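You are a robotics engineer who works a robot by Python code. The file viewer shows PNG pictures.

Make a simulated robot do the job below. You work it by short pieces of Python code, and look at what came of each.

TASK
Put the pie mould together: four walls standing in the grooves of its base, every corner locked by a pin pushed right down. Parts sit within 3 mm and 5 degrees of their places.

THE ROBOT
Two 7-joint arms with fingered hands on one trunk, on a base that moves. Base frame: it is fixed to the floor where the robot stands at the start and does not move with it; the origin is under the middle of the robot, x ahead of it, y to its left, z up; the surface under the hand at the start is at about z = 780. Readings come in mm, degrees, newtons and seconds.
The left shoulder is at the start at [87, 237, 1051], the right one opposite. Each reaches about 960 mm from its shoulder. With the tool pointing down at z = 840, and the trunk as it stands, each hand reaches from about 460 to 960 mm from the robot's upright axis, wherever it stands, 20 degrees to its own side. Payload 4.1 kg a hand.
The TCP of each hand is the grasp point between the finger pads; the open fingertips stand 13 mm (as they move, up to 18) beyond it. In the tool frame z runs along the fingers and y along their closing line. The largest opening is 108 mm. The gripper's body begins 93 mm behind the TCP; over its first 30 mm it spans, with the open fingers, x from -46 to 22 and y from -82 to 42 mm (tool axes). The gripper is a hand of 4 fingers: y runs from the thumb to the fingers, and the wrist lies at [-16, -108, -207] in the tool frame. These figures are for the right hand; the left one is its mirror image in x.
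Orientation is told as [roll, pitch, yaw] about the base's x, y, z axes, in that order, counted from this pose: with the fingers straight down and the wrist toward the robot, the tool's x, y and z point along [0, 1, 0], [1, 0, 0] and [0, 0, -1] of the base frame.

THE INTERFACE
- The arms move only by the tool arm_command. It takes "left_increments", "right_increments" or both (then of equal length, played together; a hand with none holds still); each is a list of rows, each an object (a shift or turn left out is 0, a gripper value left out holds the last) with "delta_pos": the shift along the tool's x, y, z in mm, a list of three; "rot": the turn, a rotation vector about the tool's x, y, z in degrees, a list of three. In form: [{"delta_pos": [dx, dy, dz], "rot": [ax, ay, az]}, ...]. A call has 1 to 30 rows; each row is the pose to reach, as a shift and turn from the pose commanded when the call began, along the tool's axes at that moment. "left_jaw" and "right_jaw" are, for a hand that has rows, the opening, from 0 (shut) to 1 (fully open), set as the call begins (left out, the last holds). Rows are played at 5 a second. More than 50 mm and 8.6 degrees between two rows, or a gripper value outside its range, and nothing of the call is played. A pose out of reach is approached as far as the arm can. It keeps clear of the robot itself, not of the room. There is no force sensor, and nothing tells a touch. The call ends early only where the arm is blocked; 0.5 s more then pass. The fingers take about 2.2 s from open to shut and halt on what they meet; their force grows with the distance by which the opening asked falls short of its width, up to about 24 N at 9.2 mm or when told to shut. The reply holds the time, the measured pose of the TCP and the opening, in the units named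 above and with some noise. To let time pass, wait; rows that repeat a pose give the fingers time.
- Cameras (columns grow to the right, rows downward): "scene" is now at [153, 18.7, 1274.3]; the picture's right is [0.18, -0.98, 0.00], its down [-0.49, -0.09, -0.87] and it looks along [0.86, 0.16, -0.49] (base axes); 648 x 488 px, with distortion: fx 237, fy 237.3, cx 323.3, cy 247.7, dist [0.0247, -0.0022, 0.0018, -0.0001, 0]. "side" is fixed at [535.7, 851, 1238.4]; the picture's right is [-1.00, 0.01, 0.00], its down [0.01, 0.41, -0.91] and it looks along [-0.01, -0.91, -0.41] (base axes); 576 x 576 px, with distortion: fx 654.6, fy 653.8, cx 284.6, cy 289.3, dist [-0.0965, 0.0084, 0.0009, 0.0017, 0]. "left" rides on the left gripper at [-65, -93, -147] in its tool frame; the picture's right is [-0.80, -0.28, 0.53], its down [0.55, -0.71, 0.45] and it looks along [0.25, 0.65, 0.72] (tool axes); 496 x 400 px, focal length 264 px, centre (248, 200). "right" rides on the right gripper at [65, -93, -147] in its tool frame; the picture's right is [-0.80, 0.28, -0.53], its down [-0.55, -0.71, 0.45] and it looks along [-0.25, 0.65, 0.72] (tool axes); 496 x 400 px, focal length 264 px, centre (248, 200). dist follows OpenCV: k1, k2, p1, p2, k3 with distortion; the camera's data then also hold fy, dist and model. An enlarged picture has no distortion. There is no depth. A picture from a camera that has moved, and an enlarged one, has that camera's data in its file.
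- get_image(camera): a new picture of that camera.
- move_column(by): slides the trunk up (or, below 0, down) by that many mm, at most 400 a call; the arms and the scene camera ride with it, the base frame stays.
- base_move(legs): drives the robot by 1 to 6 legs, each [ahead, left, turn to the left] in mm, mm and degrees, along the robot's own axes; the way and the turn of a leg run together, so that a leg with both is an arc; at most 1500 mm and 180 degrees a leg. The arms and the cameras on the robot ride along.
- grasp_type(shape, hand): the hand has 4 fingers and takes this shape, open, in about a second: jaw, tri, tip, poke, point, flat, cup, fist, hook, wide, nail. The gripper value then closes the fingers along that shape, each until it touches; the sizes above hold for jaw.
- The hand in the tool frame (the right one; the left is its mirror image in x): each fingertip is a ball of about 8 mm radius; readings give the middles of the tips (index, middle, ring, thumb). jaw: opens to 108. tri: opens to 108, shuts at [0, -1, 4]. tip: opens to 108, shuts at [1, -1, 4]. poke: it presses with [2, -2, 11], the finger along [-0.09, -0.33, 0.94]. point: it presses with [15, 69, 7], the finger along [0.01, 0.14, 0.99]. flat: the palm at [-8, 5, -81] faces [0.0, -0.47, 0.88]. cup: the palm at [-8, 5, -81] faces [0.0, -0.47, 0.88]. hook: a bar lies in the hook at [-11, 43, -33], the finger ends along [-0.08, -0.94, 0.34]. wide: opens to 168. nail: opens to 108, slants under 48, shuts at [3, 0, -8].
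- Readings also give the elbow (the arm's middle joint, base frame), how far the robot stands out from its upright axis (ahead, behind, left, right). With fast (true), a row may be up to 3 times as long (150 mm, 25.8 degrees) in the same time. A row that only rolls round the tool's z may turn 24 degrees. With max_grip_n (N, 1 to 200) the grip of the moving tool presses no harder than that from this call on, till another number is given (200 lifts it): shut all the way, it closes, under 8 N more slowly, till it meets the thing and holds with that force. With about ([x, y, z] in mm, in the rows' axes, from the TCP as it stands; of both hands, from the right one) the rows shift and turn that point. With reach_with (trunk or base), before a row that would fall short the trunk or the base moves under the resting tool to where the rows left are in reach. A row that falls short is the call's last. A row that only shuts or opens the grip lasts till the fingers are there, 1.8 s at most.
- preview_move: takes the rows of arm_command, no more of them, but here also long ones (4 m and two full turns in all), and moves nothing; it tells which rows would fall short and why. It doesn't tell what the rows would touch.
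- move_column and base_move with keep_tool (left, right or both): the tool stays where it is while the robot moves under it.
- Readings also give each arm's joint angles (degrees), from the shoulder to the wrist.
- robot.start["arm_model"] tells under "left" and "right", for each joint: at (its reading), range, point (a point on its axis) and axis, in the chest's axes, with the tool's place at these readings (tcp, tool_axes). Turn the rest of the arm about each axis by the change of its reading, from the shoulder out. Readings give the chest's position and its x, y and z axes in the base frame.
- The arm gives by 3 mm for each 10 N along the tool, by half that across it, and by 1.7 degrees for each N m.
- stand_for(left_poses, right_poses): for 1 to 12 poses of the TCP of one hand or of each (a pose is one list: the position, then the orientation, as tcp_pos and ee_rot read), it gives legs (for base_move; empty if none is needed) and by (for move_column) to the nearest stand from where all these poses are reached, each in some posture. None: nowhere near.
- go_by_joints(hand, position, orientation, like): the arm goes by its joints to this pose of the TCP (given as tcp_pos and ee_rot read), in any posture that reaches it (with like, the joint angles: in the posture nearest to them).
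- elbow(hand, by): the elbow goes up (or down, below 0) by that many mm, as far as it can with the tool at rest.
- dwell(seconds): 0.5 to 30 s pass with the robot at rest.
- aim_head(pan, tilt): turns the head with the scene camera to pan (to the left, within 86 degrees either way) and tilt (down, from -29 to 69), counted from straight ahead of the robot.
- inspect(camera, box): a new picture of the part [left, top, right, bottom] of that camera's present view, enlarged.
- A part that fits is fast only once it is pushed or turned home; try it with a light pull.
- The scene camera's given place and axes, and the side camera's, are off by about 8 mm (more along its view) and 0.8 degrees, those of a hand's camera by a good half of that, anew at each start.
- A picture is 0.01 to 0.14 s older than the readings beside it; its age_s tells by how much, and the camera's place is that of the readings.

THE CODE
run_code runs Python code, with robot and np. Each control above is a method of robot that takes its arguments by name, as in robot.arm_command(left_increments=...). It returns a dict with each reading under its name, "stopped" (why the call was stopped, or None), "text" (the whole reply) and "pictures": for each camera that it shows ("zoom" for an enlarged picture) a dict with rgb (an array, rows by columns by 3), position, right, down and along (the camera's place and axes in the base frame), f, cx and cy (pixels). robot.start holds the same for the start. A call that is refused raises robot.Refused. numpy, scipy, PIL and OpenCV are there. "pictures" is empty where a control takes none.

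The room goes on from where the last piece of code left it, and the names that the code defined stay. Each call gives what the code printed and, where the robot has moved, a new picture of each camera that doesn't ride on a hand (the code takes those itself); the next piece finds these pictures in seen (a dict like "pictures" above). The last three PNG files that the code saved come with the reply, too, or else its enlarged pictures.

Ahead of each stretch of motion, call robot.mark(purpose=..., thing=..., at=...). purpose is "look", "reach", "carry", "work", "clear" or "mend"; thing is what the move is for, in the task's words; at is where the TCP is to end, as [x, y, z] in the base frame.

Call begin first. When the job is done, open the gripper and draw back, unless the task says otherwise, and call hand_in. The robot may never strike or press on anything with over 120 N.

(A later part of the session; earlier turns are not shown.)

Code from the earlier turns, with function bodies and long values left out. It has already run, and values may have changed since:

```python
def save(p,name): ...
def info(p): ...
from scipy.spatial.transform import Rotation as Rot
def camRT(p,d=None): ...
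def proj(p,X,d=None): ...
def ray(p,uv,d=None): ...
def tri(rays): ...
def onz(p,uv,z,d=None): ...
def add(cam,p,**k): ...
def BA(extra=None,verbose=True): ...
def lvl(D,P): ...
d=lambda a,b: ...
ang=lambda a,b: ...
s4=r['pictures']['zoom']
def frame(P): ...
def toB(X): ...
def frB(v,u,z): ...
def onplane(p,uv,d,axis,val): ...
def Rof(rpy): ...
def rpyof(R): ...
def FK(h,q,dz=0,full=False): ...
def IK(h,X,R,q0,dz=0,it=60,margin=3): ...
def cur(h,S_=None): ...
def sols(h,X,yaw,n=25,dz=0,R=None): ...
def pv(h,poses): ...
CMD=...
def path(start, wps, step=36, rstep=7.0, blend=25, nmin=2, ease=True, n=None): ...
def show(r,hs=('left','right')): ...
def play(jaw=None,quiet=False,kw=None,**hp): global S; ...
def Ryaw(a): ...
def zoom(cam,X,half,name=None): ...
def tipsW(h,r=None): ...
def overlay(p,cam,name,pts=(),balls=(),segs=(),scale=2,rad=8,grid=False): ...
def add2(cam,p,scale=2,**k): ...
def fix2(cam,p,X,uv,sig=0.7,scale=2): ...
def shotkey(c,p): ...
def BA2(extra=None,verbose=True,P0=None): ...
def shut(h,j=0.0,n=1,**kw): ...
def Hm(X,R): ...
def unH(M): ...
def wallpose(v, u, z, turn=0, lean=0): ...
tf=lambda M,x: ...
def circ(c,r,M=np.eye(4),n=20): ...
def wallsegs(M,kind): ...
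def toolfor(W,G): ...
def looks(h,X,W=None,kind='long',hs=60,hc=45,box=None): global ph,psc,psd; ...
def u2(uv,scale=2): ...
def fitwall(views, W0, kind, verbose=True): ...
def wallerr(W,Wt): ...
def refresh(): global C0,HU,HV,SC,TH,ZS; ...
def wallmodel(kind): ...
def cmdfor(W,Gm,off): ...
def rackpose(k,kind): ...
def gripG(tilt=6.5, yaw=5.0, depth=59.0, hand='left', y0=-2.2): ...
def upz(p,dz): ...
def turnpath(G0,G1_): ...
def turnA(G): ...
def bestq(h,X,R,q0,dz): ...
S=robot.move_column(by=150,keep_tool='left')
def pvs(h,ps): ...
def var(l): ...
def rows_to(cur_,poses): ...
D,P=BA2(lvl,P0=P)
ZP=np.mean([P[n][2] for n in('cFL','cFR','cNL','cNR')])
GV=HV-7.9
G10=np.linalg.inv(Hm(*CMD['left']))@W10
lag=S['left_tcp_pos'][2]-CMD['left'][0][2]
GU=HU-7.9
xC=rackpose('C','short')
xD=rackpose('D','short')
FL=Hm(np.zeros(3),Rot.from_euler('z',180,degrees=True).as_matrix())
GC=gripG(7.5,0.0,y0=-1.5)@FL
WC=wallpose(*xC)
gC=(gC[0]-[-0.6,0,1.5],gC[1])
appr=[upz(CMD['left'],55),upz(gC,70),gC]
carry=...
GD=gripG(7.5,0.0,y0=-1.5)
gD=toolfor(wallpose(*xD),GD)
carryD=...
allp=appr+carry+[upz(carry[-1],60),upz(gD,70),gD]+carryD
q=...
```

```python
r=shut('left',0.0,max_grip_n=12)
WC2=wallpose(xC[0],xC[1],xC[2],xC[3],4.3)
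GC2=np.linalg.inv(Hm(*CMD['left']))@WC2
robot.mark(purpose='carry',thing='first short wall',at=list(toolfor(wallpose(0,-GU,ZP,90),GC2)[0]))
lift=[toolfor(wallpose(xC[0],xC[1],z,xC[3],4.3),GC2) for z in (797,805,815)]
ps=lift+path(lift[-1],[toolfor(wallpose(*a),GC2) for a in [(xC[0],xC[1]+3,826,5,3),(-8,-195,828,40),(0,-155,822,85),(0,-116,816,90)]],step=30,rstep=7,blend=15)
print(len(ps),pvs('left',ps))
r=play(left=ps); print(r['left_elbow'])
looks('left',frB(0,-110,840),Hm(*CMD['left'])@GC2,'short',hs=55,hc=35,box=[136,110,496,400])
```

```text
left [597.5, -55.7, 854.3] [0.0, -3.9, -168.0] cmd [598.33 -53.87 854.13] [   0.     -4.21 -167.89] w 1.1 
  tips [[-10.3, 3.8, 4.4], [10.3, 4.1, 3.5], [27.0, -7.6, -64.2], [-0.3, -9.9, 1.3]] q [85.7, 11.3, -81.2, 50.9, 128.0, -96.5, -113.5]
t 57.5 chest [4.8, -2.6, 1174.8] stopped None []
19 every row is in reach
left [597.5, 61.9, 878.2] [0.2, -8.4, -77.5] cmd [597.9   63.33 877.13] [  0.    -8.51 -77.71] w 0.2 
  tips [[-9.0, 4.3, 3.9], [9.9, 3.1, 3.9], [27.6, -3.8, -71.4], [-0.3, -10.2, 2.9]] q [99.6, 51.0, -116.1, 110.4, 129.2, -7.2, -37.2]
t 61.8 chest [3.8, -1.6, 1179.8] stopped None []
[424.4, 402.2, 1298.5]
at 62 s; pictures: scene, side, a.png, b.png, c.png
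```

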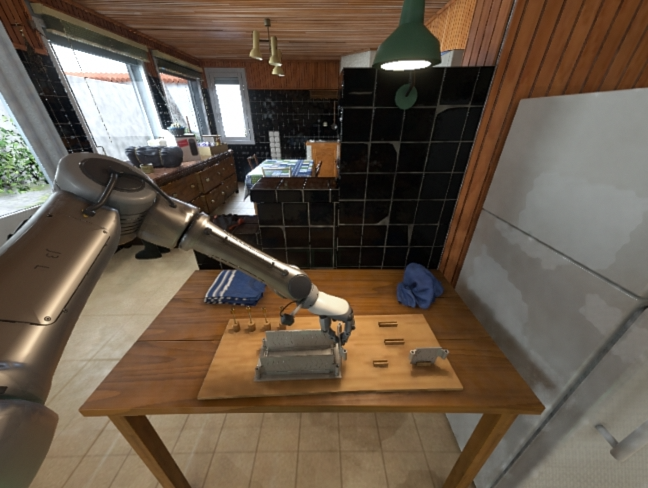

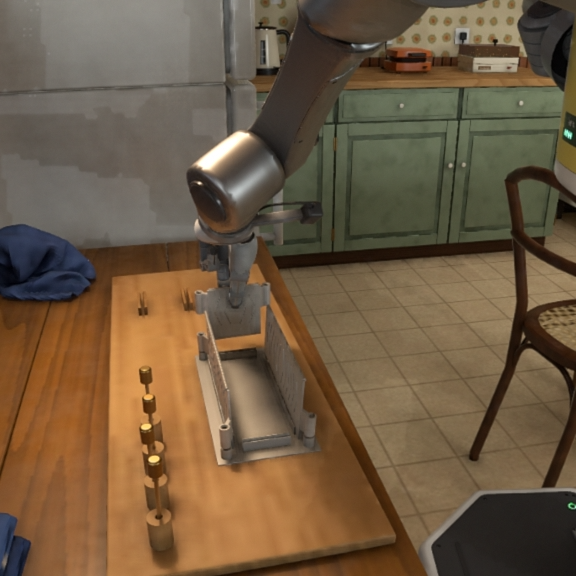

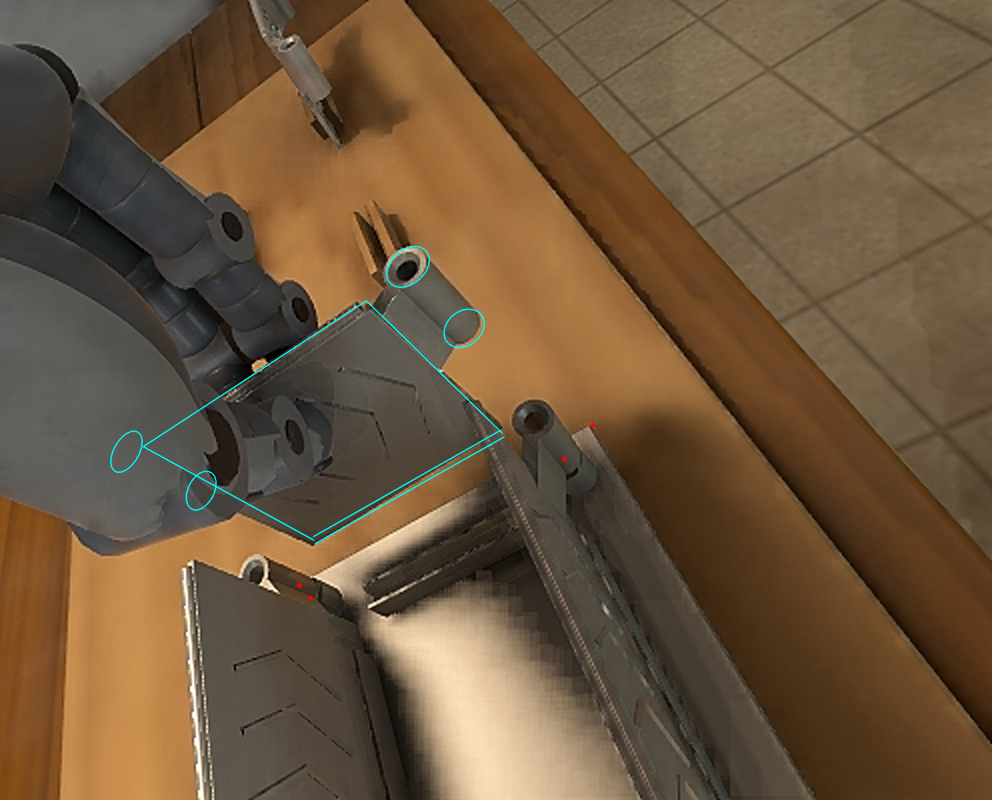

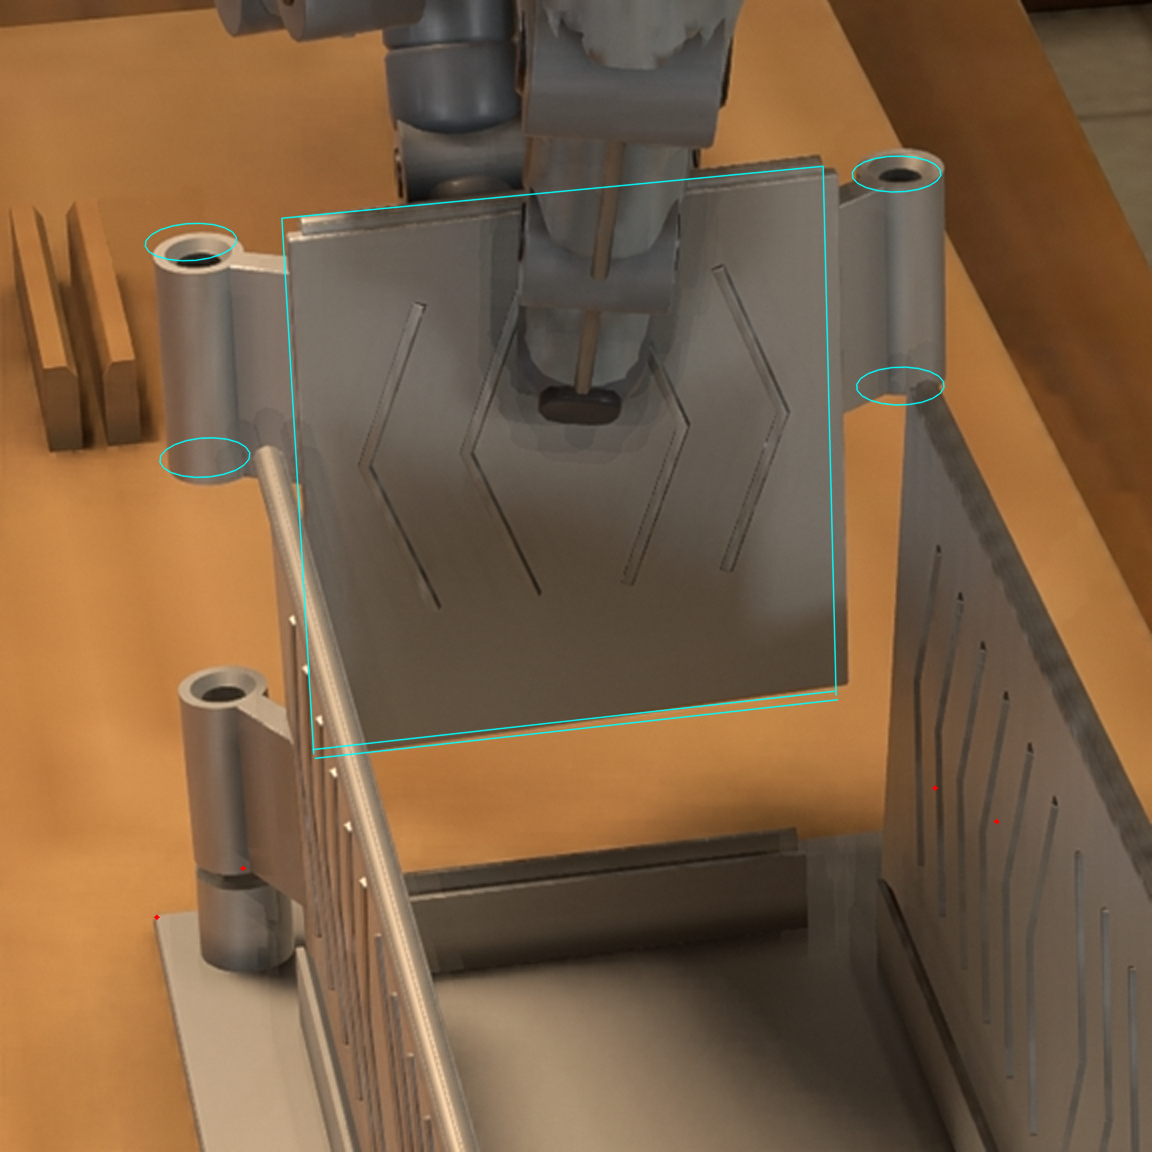

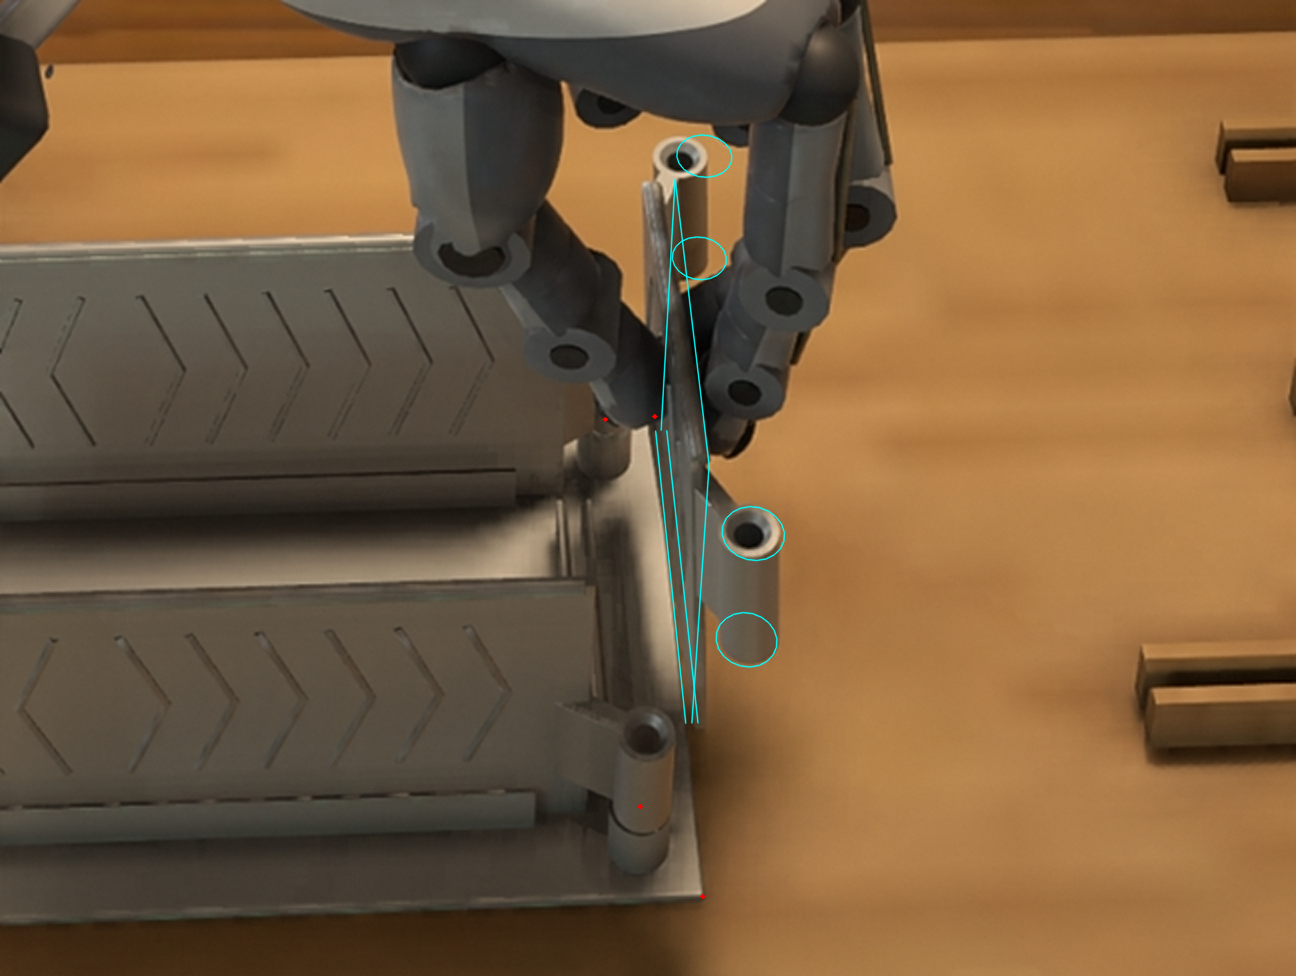

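```python
v11=[('scene',psc,dict(cNR=(702,896)),dict(kL=(750,532),kR=(680,158),tR=(651,185),bL=(700,727))),
('side',psd,dict(cFR=(156,918)),dict(kL=(901,170),kR=(196,252),biL=(847,684))),
('left',ph,dict(cNR=(588,427)),dict(kL=(407,266),biR=(314,541)))]
W11=fitwall(v11,Hm(*CMD['left'])@GC2,'short'); print(wallerr(W11,wallpose(0,-116,816,90)))
G11=np.linalg.inv(Hm(*CMD['left']))@W11; print(G11)
r=play(left=path(CMD['left'],[toolfor(wallpose(0,-103,812,90),G11),toolfor(wallpose(0,-GU,809,90),G11)],n=5,blend=4))
looks('left',frB(0,-100,835),Hm(*CMD['left'])@G11,'short',hs=55,hc=35,box=[136,110,496,400])
```

```text
rms 0.49 max 1.31
scene [-0.   -0.04 -0.03  0.01  0.02  0.01]
side [ 0.03 -0.02  0.01  0.    0.    0.  ]
left [ 0.04 -0.14 -0.15  0.    0.13 -0.22]
kL [ -45.66 -123.07  887.2 ]
kR [  44.46 -119.28  886.54]
bL [ -35.53 -118.14  816.71]
bR [  32.92 -115.26  816.21]
tL [ -35.11 -115.17  892.03]
tR [  33.35 -112.3   891.53]
(array([ 0.7 , -1.31,  0.46]), array([-0.36, -2.78,  2.42]))
[[ 0.04  1.    0.01 -1.43]
 [ 0.99 -0.04  0.1  -7.74]
 [ 0.1   0.   -1.   60.19]
 [ 0.    0.    0.    1.  ]]
left [594.7, 78.3, 871.0] [0.4, -5.8, -80.1] cmd [595.28  79.64 869.67] [  0.3   -5.72 -80.16] w 0.2 
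  tips [[-9.0, 4.3, 3.9], [9.9, 3.1, 3.9], [27.6, -3.8, -71.4], [-0.3, -10.2, 2.9]] q [98.2, 52.1, -114.8, 109.7, 127.5, -11.8, -38.8]
t 63.3 chest [3.7, -1.5, 1179.8] stopped None []
at 63 s; pictures: scene, side, a.png, b.png, c.png
```

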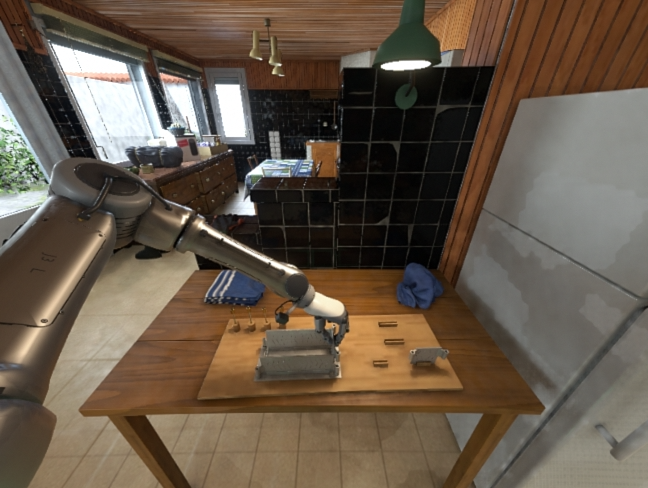

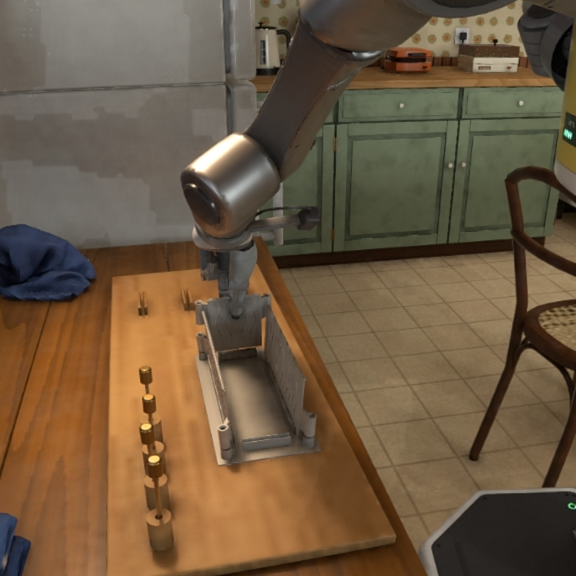

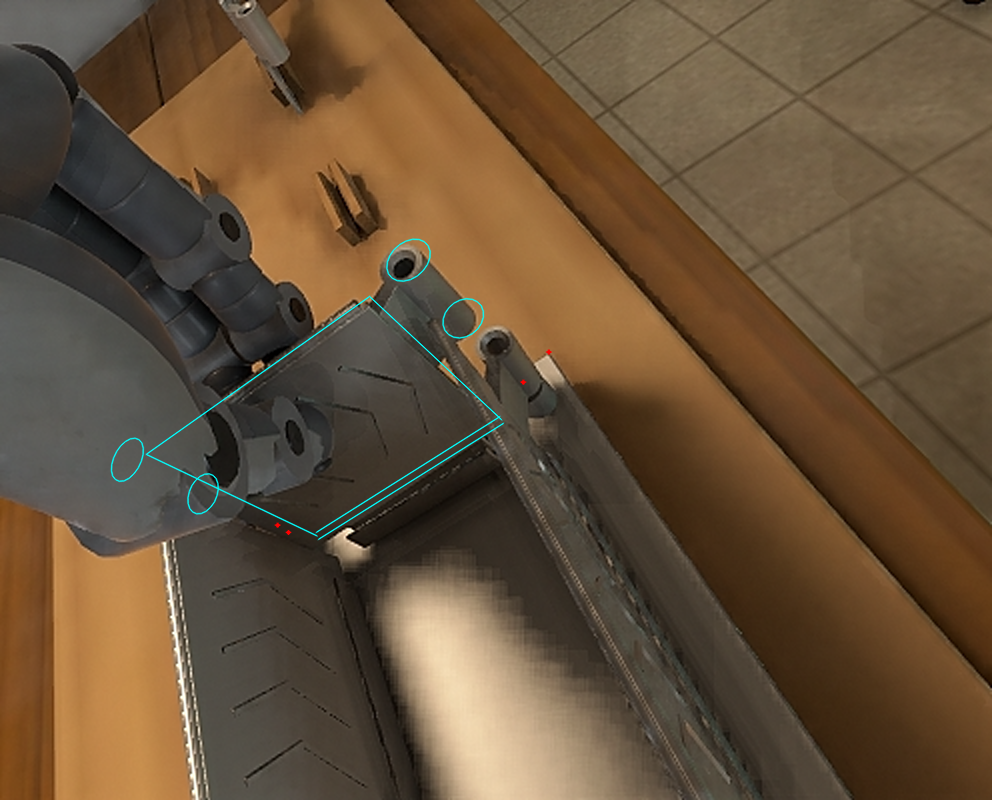

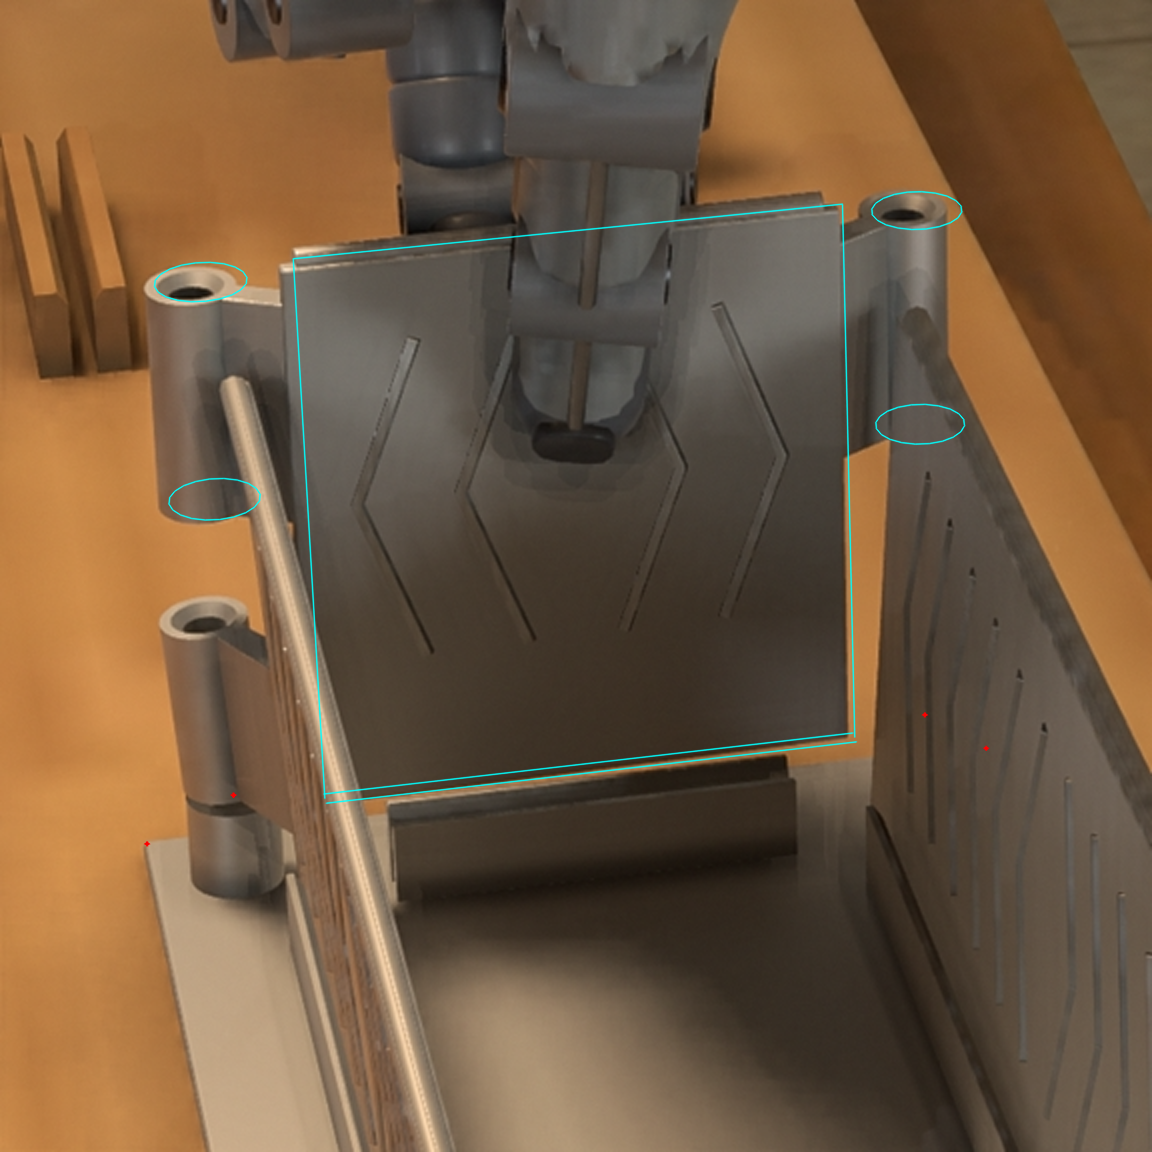

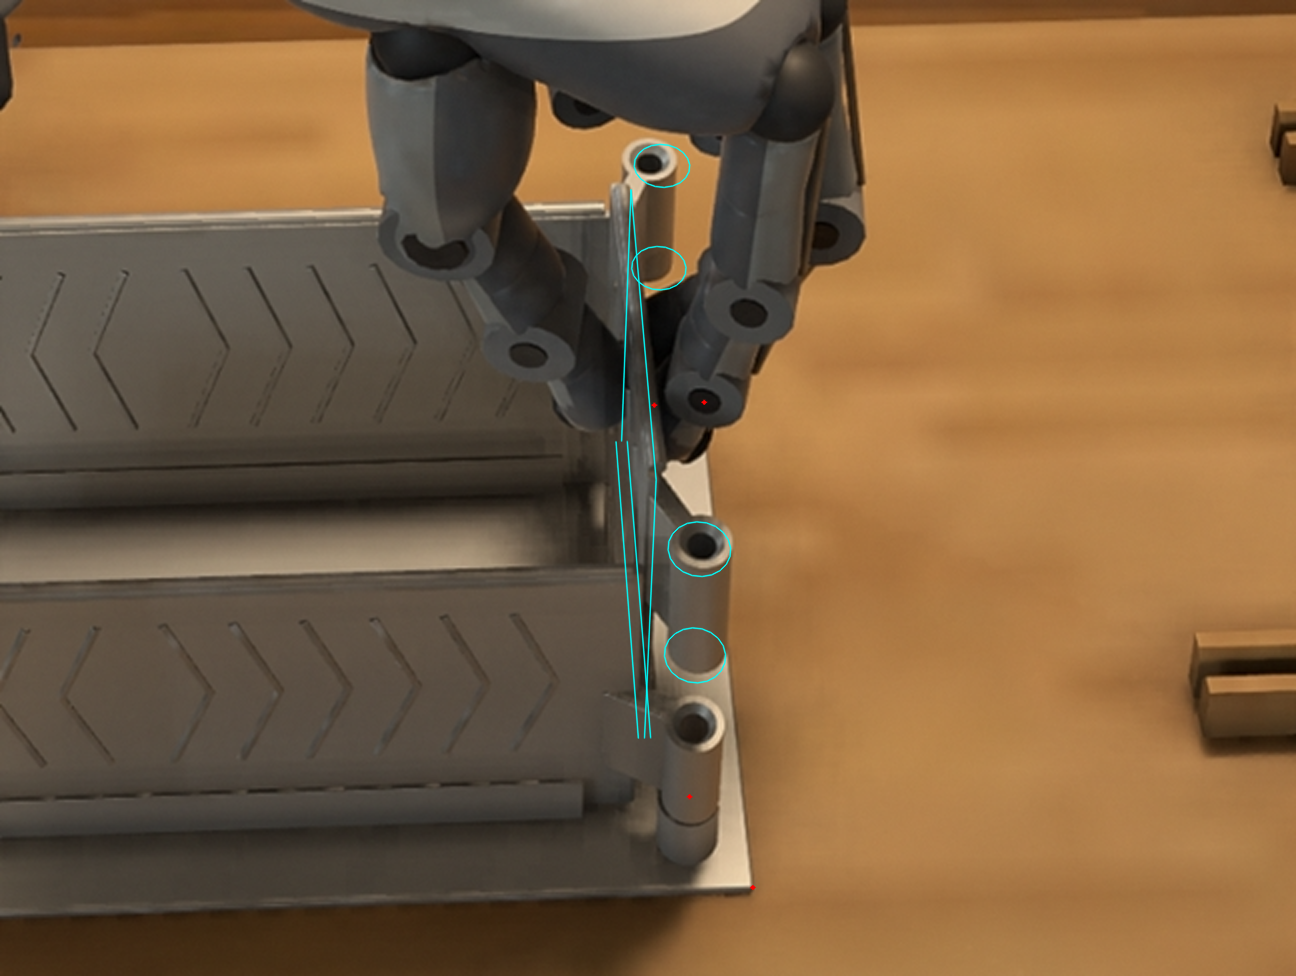

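```python
v12=[('scene',psc,dict(cNR=(751,887)),dict(kL=(701,542),kR=(650,160),tR=(621,186))),
('side',psd,dict(cFR=(146,844)),dict(kL=(903,210),kR=(189,286),biL=(848,734))),
('left',ph,dict(cNR=(546,354)),dict(kL=(404,264),biR=(318,540)))]
W12=fitwall(v12,Hm(*CMD['left'])@G11,'short'); print(wallerr(W12,wallpose(0,-GU,809,90)))
G12=np.linalg.inv(Hm(*CMD['left']))@W12
lag0=S['left_tcp_pos'][2]-CMD['left'][0][2]
r=play(left=[toolfor(wallpose(0,-GU,z,90),G12) for z in (809,807.5,804.5,801.5)])
lag=S['left_tcp_pos'][2]-CMD['left'][0][2]; print('lag',lag0,lag)
if lag<3.0:
    r=play(left=[toolfor(wallpose(0,-GU,z,90),G12) for z in (798,795,ZP-0.5)])
looks('left',frB(0,-100,830),wallpose(0,-GU,ZP,90),'short',hs=55,hc=35,box=[136,110,496,400])
```

```text
rms 0.48 max 1.55
scene [ 0.03 -0.    0.01  0.    0.02  0.  ]
side [ 0.04  0.    0.01 -0.    0.01  0.  ]
left [-0.22 -0.28 -0.24  0.09  0.01 -0.03]
kL [ -43.78 -105.68  879.17]
kR [  46.39 -103.38  879.19]
bL [-33.08 -99.42 808.88]
bR [ 35.42 -97.67 808.89]
tL [-33.13 -98.06 884.24]
tR [ 35.37 -96.32 884.25]
(array([ 1.34,  1.17, -0.11]), array([ 0.03, -1.56,  1.46]))
left [593.9, 78.4, 867.1] [0.5, -4.1, -81.6] cmd [594.21  79.08 862.25] [  0.18  -4.16 -81.61] w 0.3 
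  tips [[-9.0, 4.3, 3.9], [9.9, 3.1, 3.9], [27.6, -3.8, -71.4], [-1.5, -9.7, 1.7]] q [99.1, 51.0, -115.3, 108.6, 129.8, -13.6, -41.1]
t 64.6 chest [3.2, -2.7, 1174.0] stopped None []
lag 1.3328887402110468 4.854844159688014
at 65 s; pictures: scene, side, a.png, b.png, c.png
```

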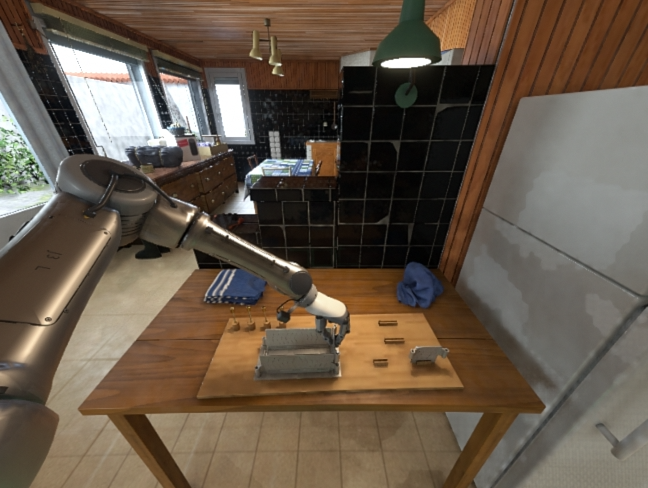

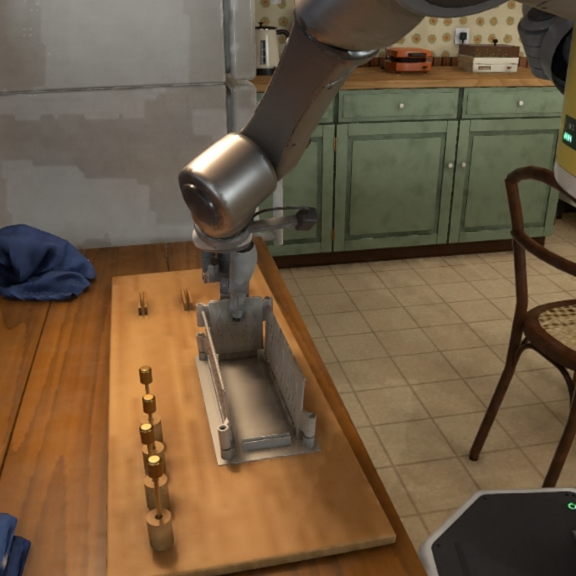

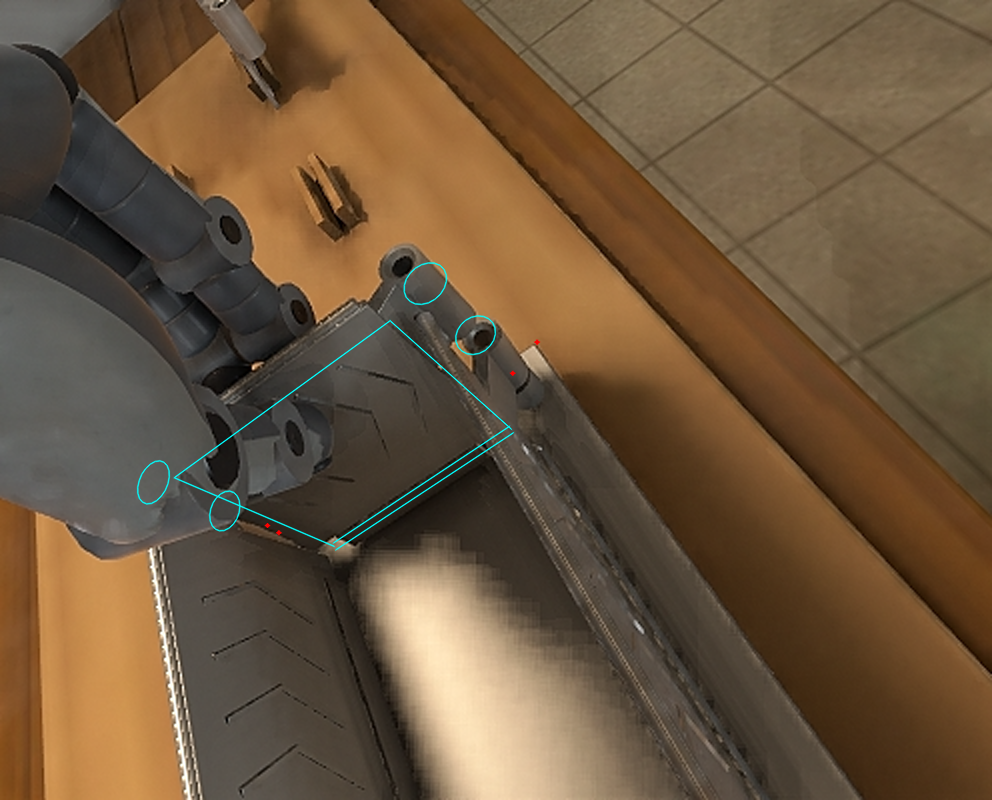

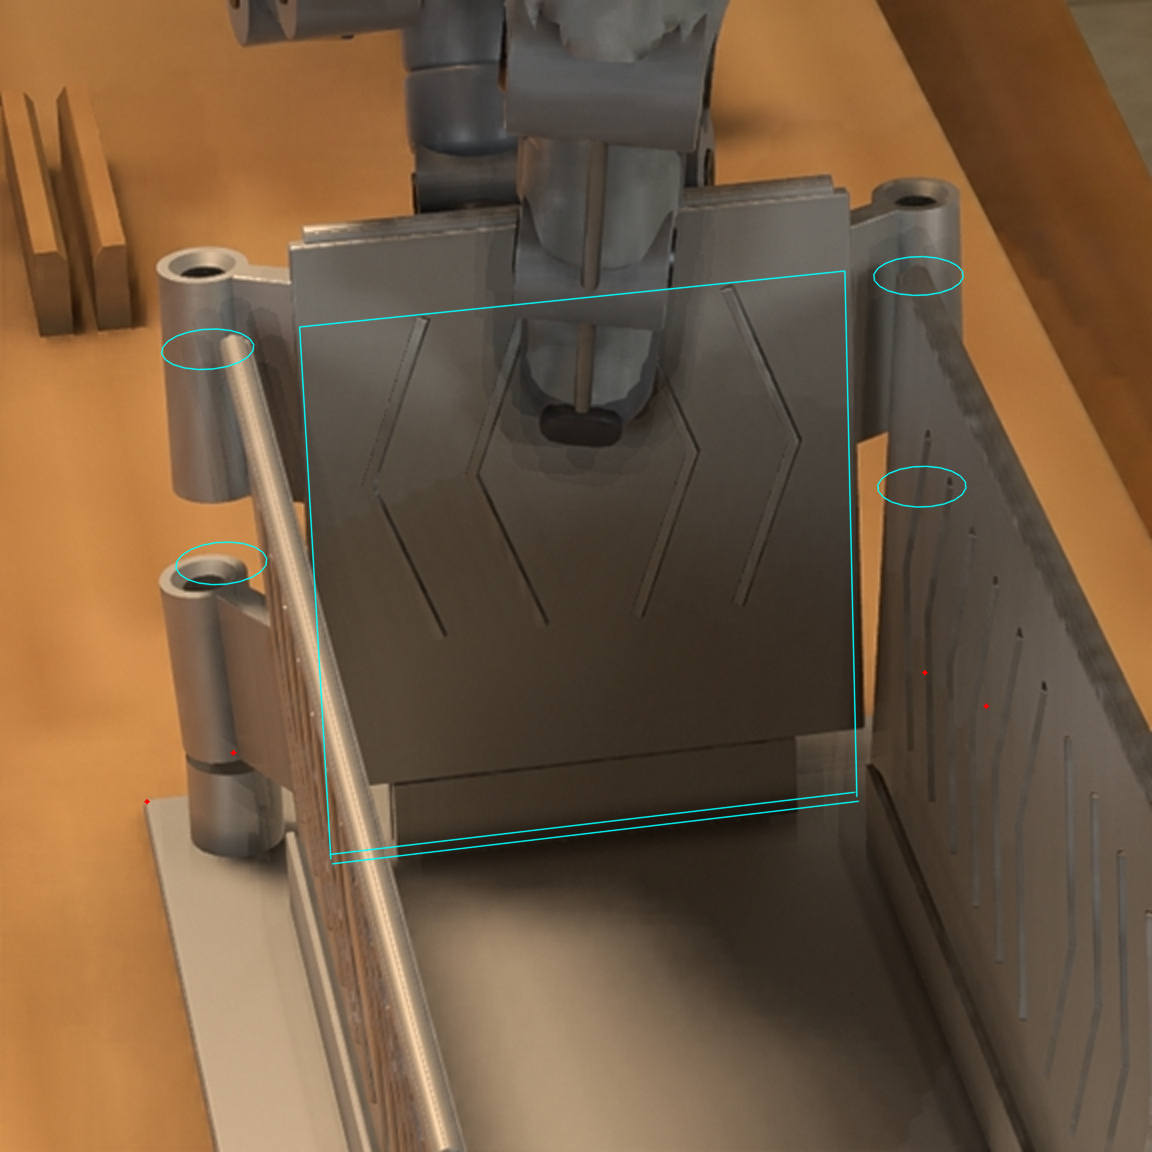

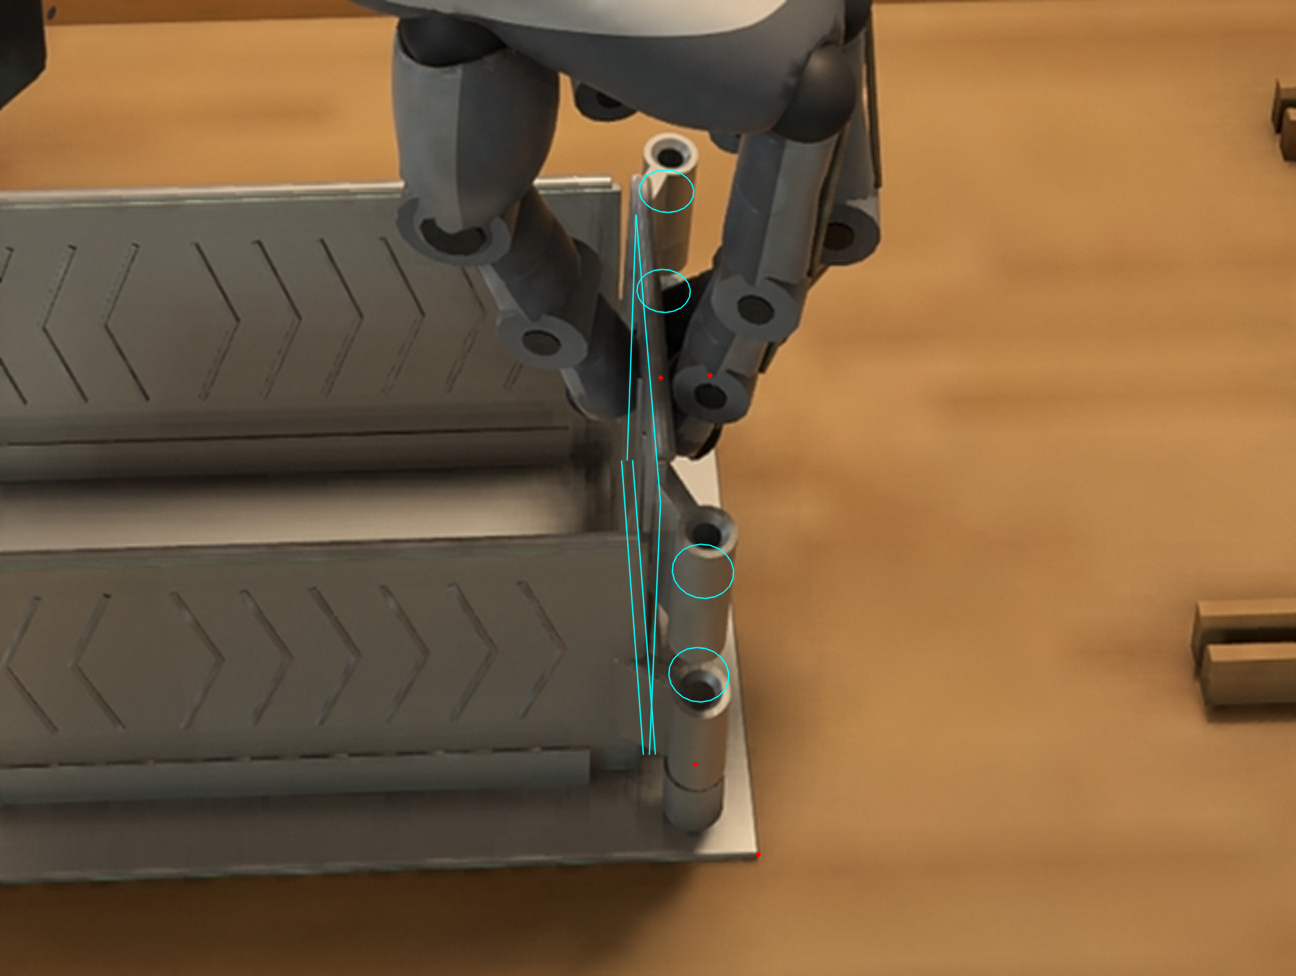

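```python
for nm,uv in dict(biL=(863,727),mid=(600,757),lipL=(796,737),lipR=(394,784)).items(): print(nm,toB(onz(psd,u2(uv),805.8,D['side'])))
v13=[('scene',psc,dict(cNR=(757,855)),dict(kL=(707,532),kR=(671,154))),
('side',psd,dict(cFR=(146,802)),dict(kL=(916,195),kR=(202,266),biL=(863,727))),
('left',ph,dict(cNR=(534,344)),dict(kL=(402,263),biR=(318,543)))]
W13=fitwall(v13,Hm(*cur('left'))@G12,'short'); print(wallerr(W13,wallpose(0,-GU,806,90)))
p_=zoom('left',frB(0,-97,806),35,'a.png'); overlay(p_,'left','a.png',segs=[(frB(-26,-u,805.8),frB(26,-u,805.8)) for u in (94,100.4)])
```

```text
biL [-34.76 -94.24 805.8 ]
mid [ -0.54 -94.41 805.8 ]
lipL [-25.88 -93.68 805.8 ]
lipR [ 26.01 -93.65 805.8 ]
rms 0.32 max 0.89
scene [ 0.   -0.    0.03  0.01  0.01 -0.  ]
side [ 0.02 -0.01  0.01  0.    0.    0.  ]
left [-0.02 -0.36 -0.2   0.11  0.08 -0.01]
kL [ -45.26 -105.56  875.25]
kR [  44.94 -106.12  874.88]
bL [-34.64 -96.47 805.25]
bR [ 33.87 -96.9  804.97]
tL [-34.35 -98.52 880.59]
tR [ 34.17 -98.95 880.31]
(array([-0.52, -0.39, -0.89]), array([-0.23,  1.03, -0.36]))
at 65 s; pictures: a.png
```

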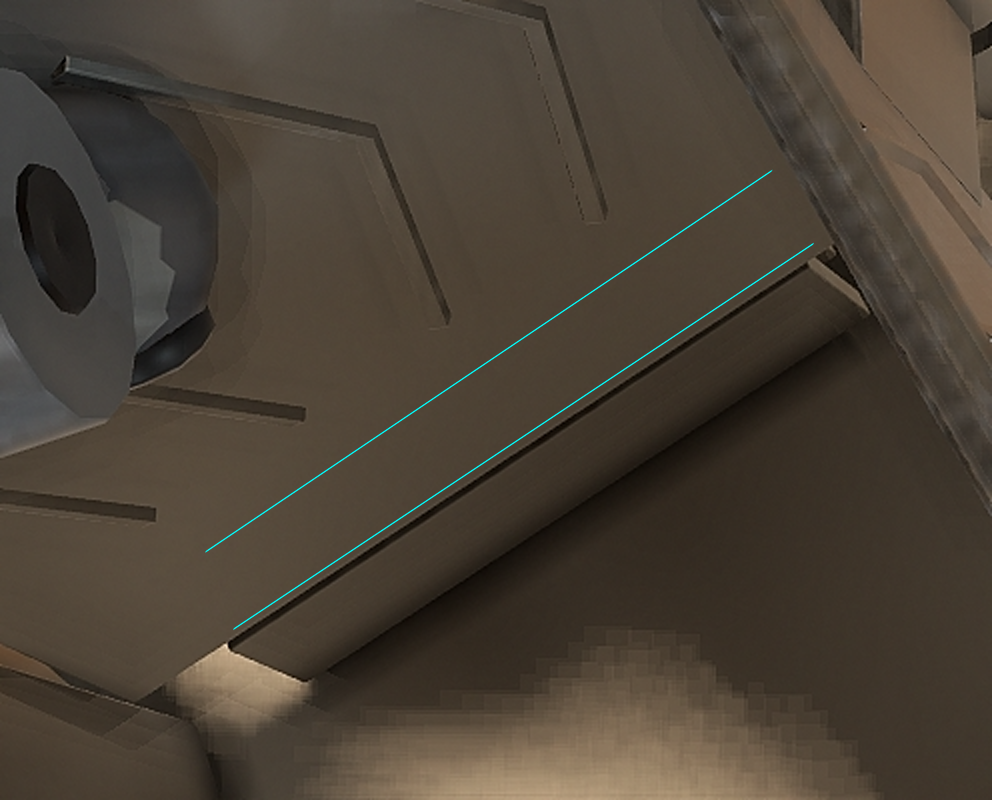

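```python
robot.mark(purpose='mend',thing='first short wall',at=list(toolfor(wallpose(0,-GU-1.7,ZP,90),G12)[0]))
r=play(left=[toolfor(wallpose(0.2,-GU-du,z,90),G12) for du,z in ((0.3,806),(1.7,807),(1.8,805.5),(1.8,802))])
lag=S['left_tcp_pos'][2]-CMD['left'][0][2]; print('lag',lag)
if lag<3.0:
    robot.mark(purpose='carry',thing='first short wall',at=list(toolfor(wallpose(0,-GU-1.2,ZP,90),G12)[0]))
    r=play(left=[toolfor(wallpose(0.2,-GU-1.2,z,90),G12) for z in (798,795,ZP-0.5)])
looks('left',frB(0,-100,830),wallpose(0,-GU,ZP,90),'short',hs=55,hc=35,box=[136,110,496,400])
```

```text
left [595.1, 77.4, 866.9] [0.5, -4.2, -81.6] cmd [594.79  77.37 862.75] [  0.18  -4.16 -81.61] w 0.0 
  tips [[-9.0, 4.3, 3.9], [8.9, 3.3, 4.1], [27.6, -3.8, -71.4], [-1.5, -9.7, 1.7]] q [99.1, 50.9, -115.2, 108.6, 129.5, -13.6, -40.8]
t 65.9 chest [3.3, -2.5, 1174.0] stopped None []
lag 4.154844159687968
at 66 s; pictures: scene, side, a.png, b.png, c.png
```

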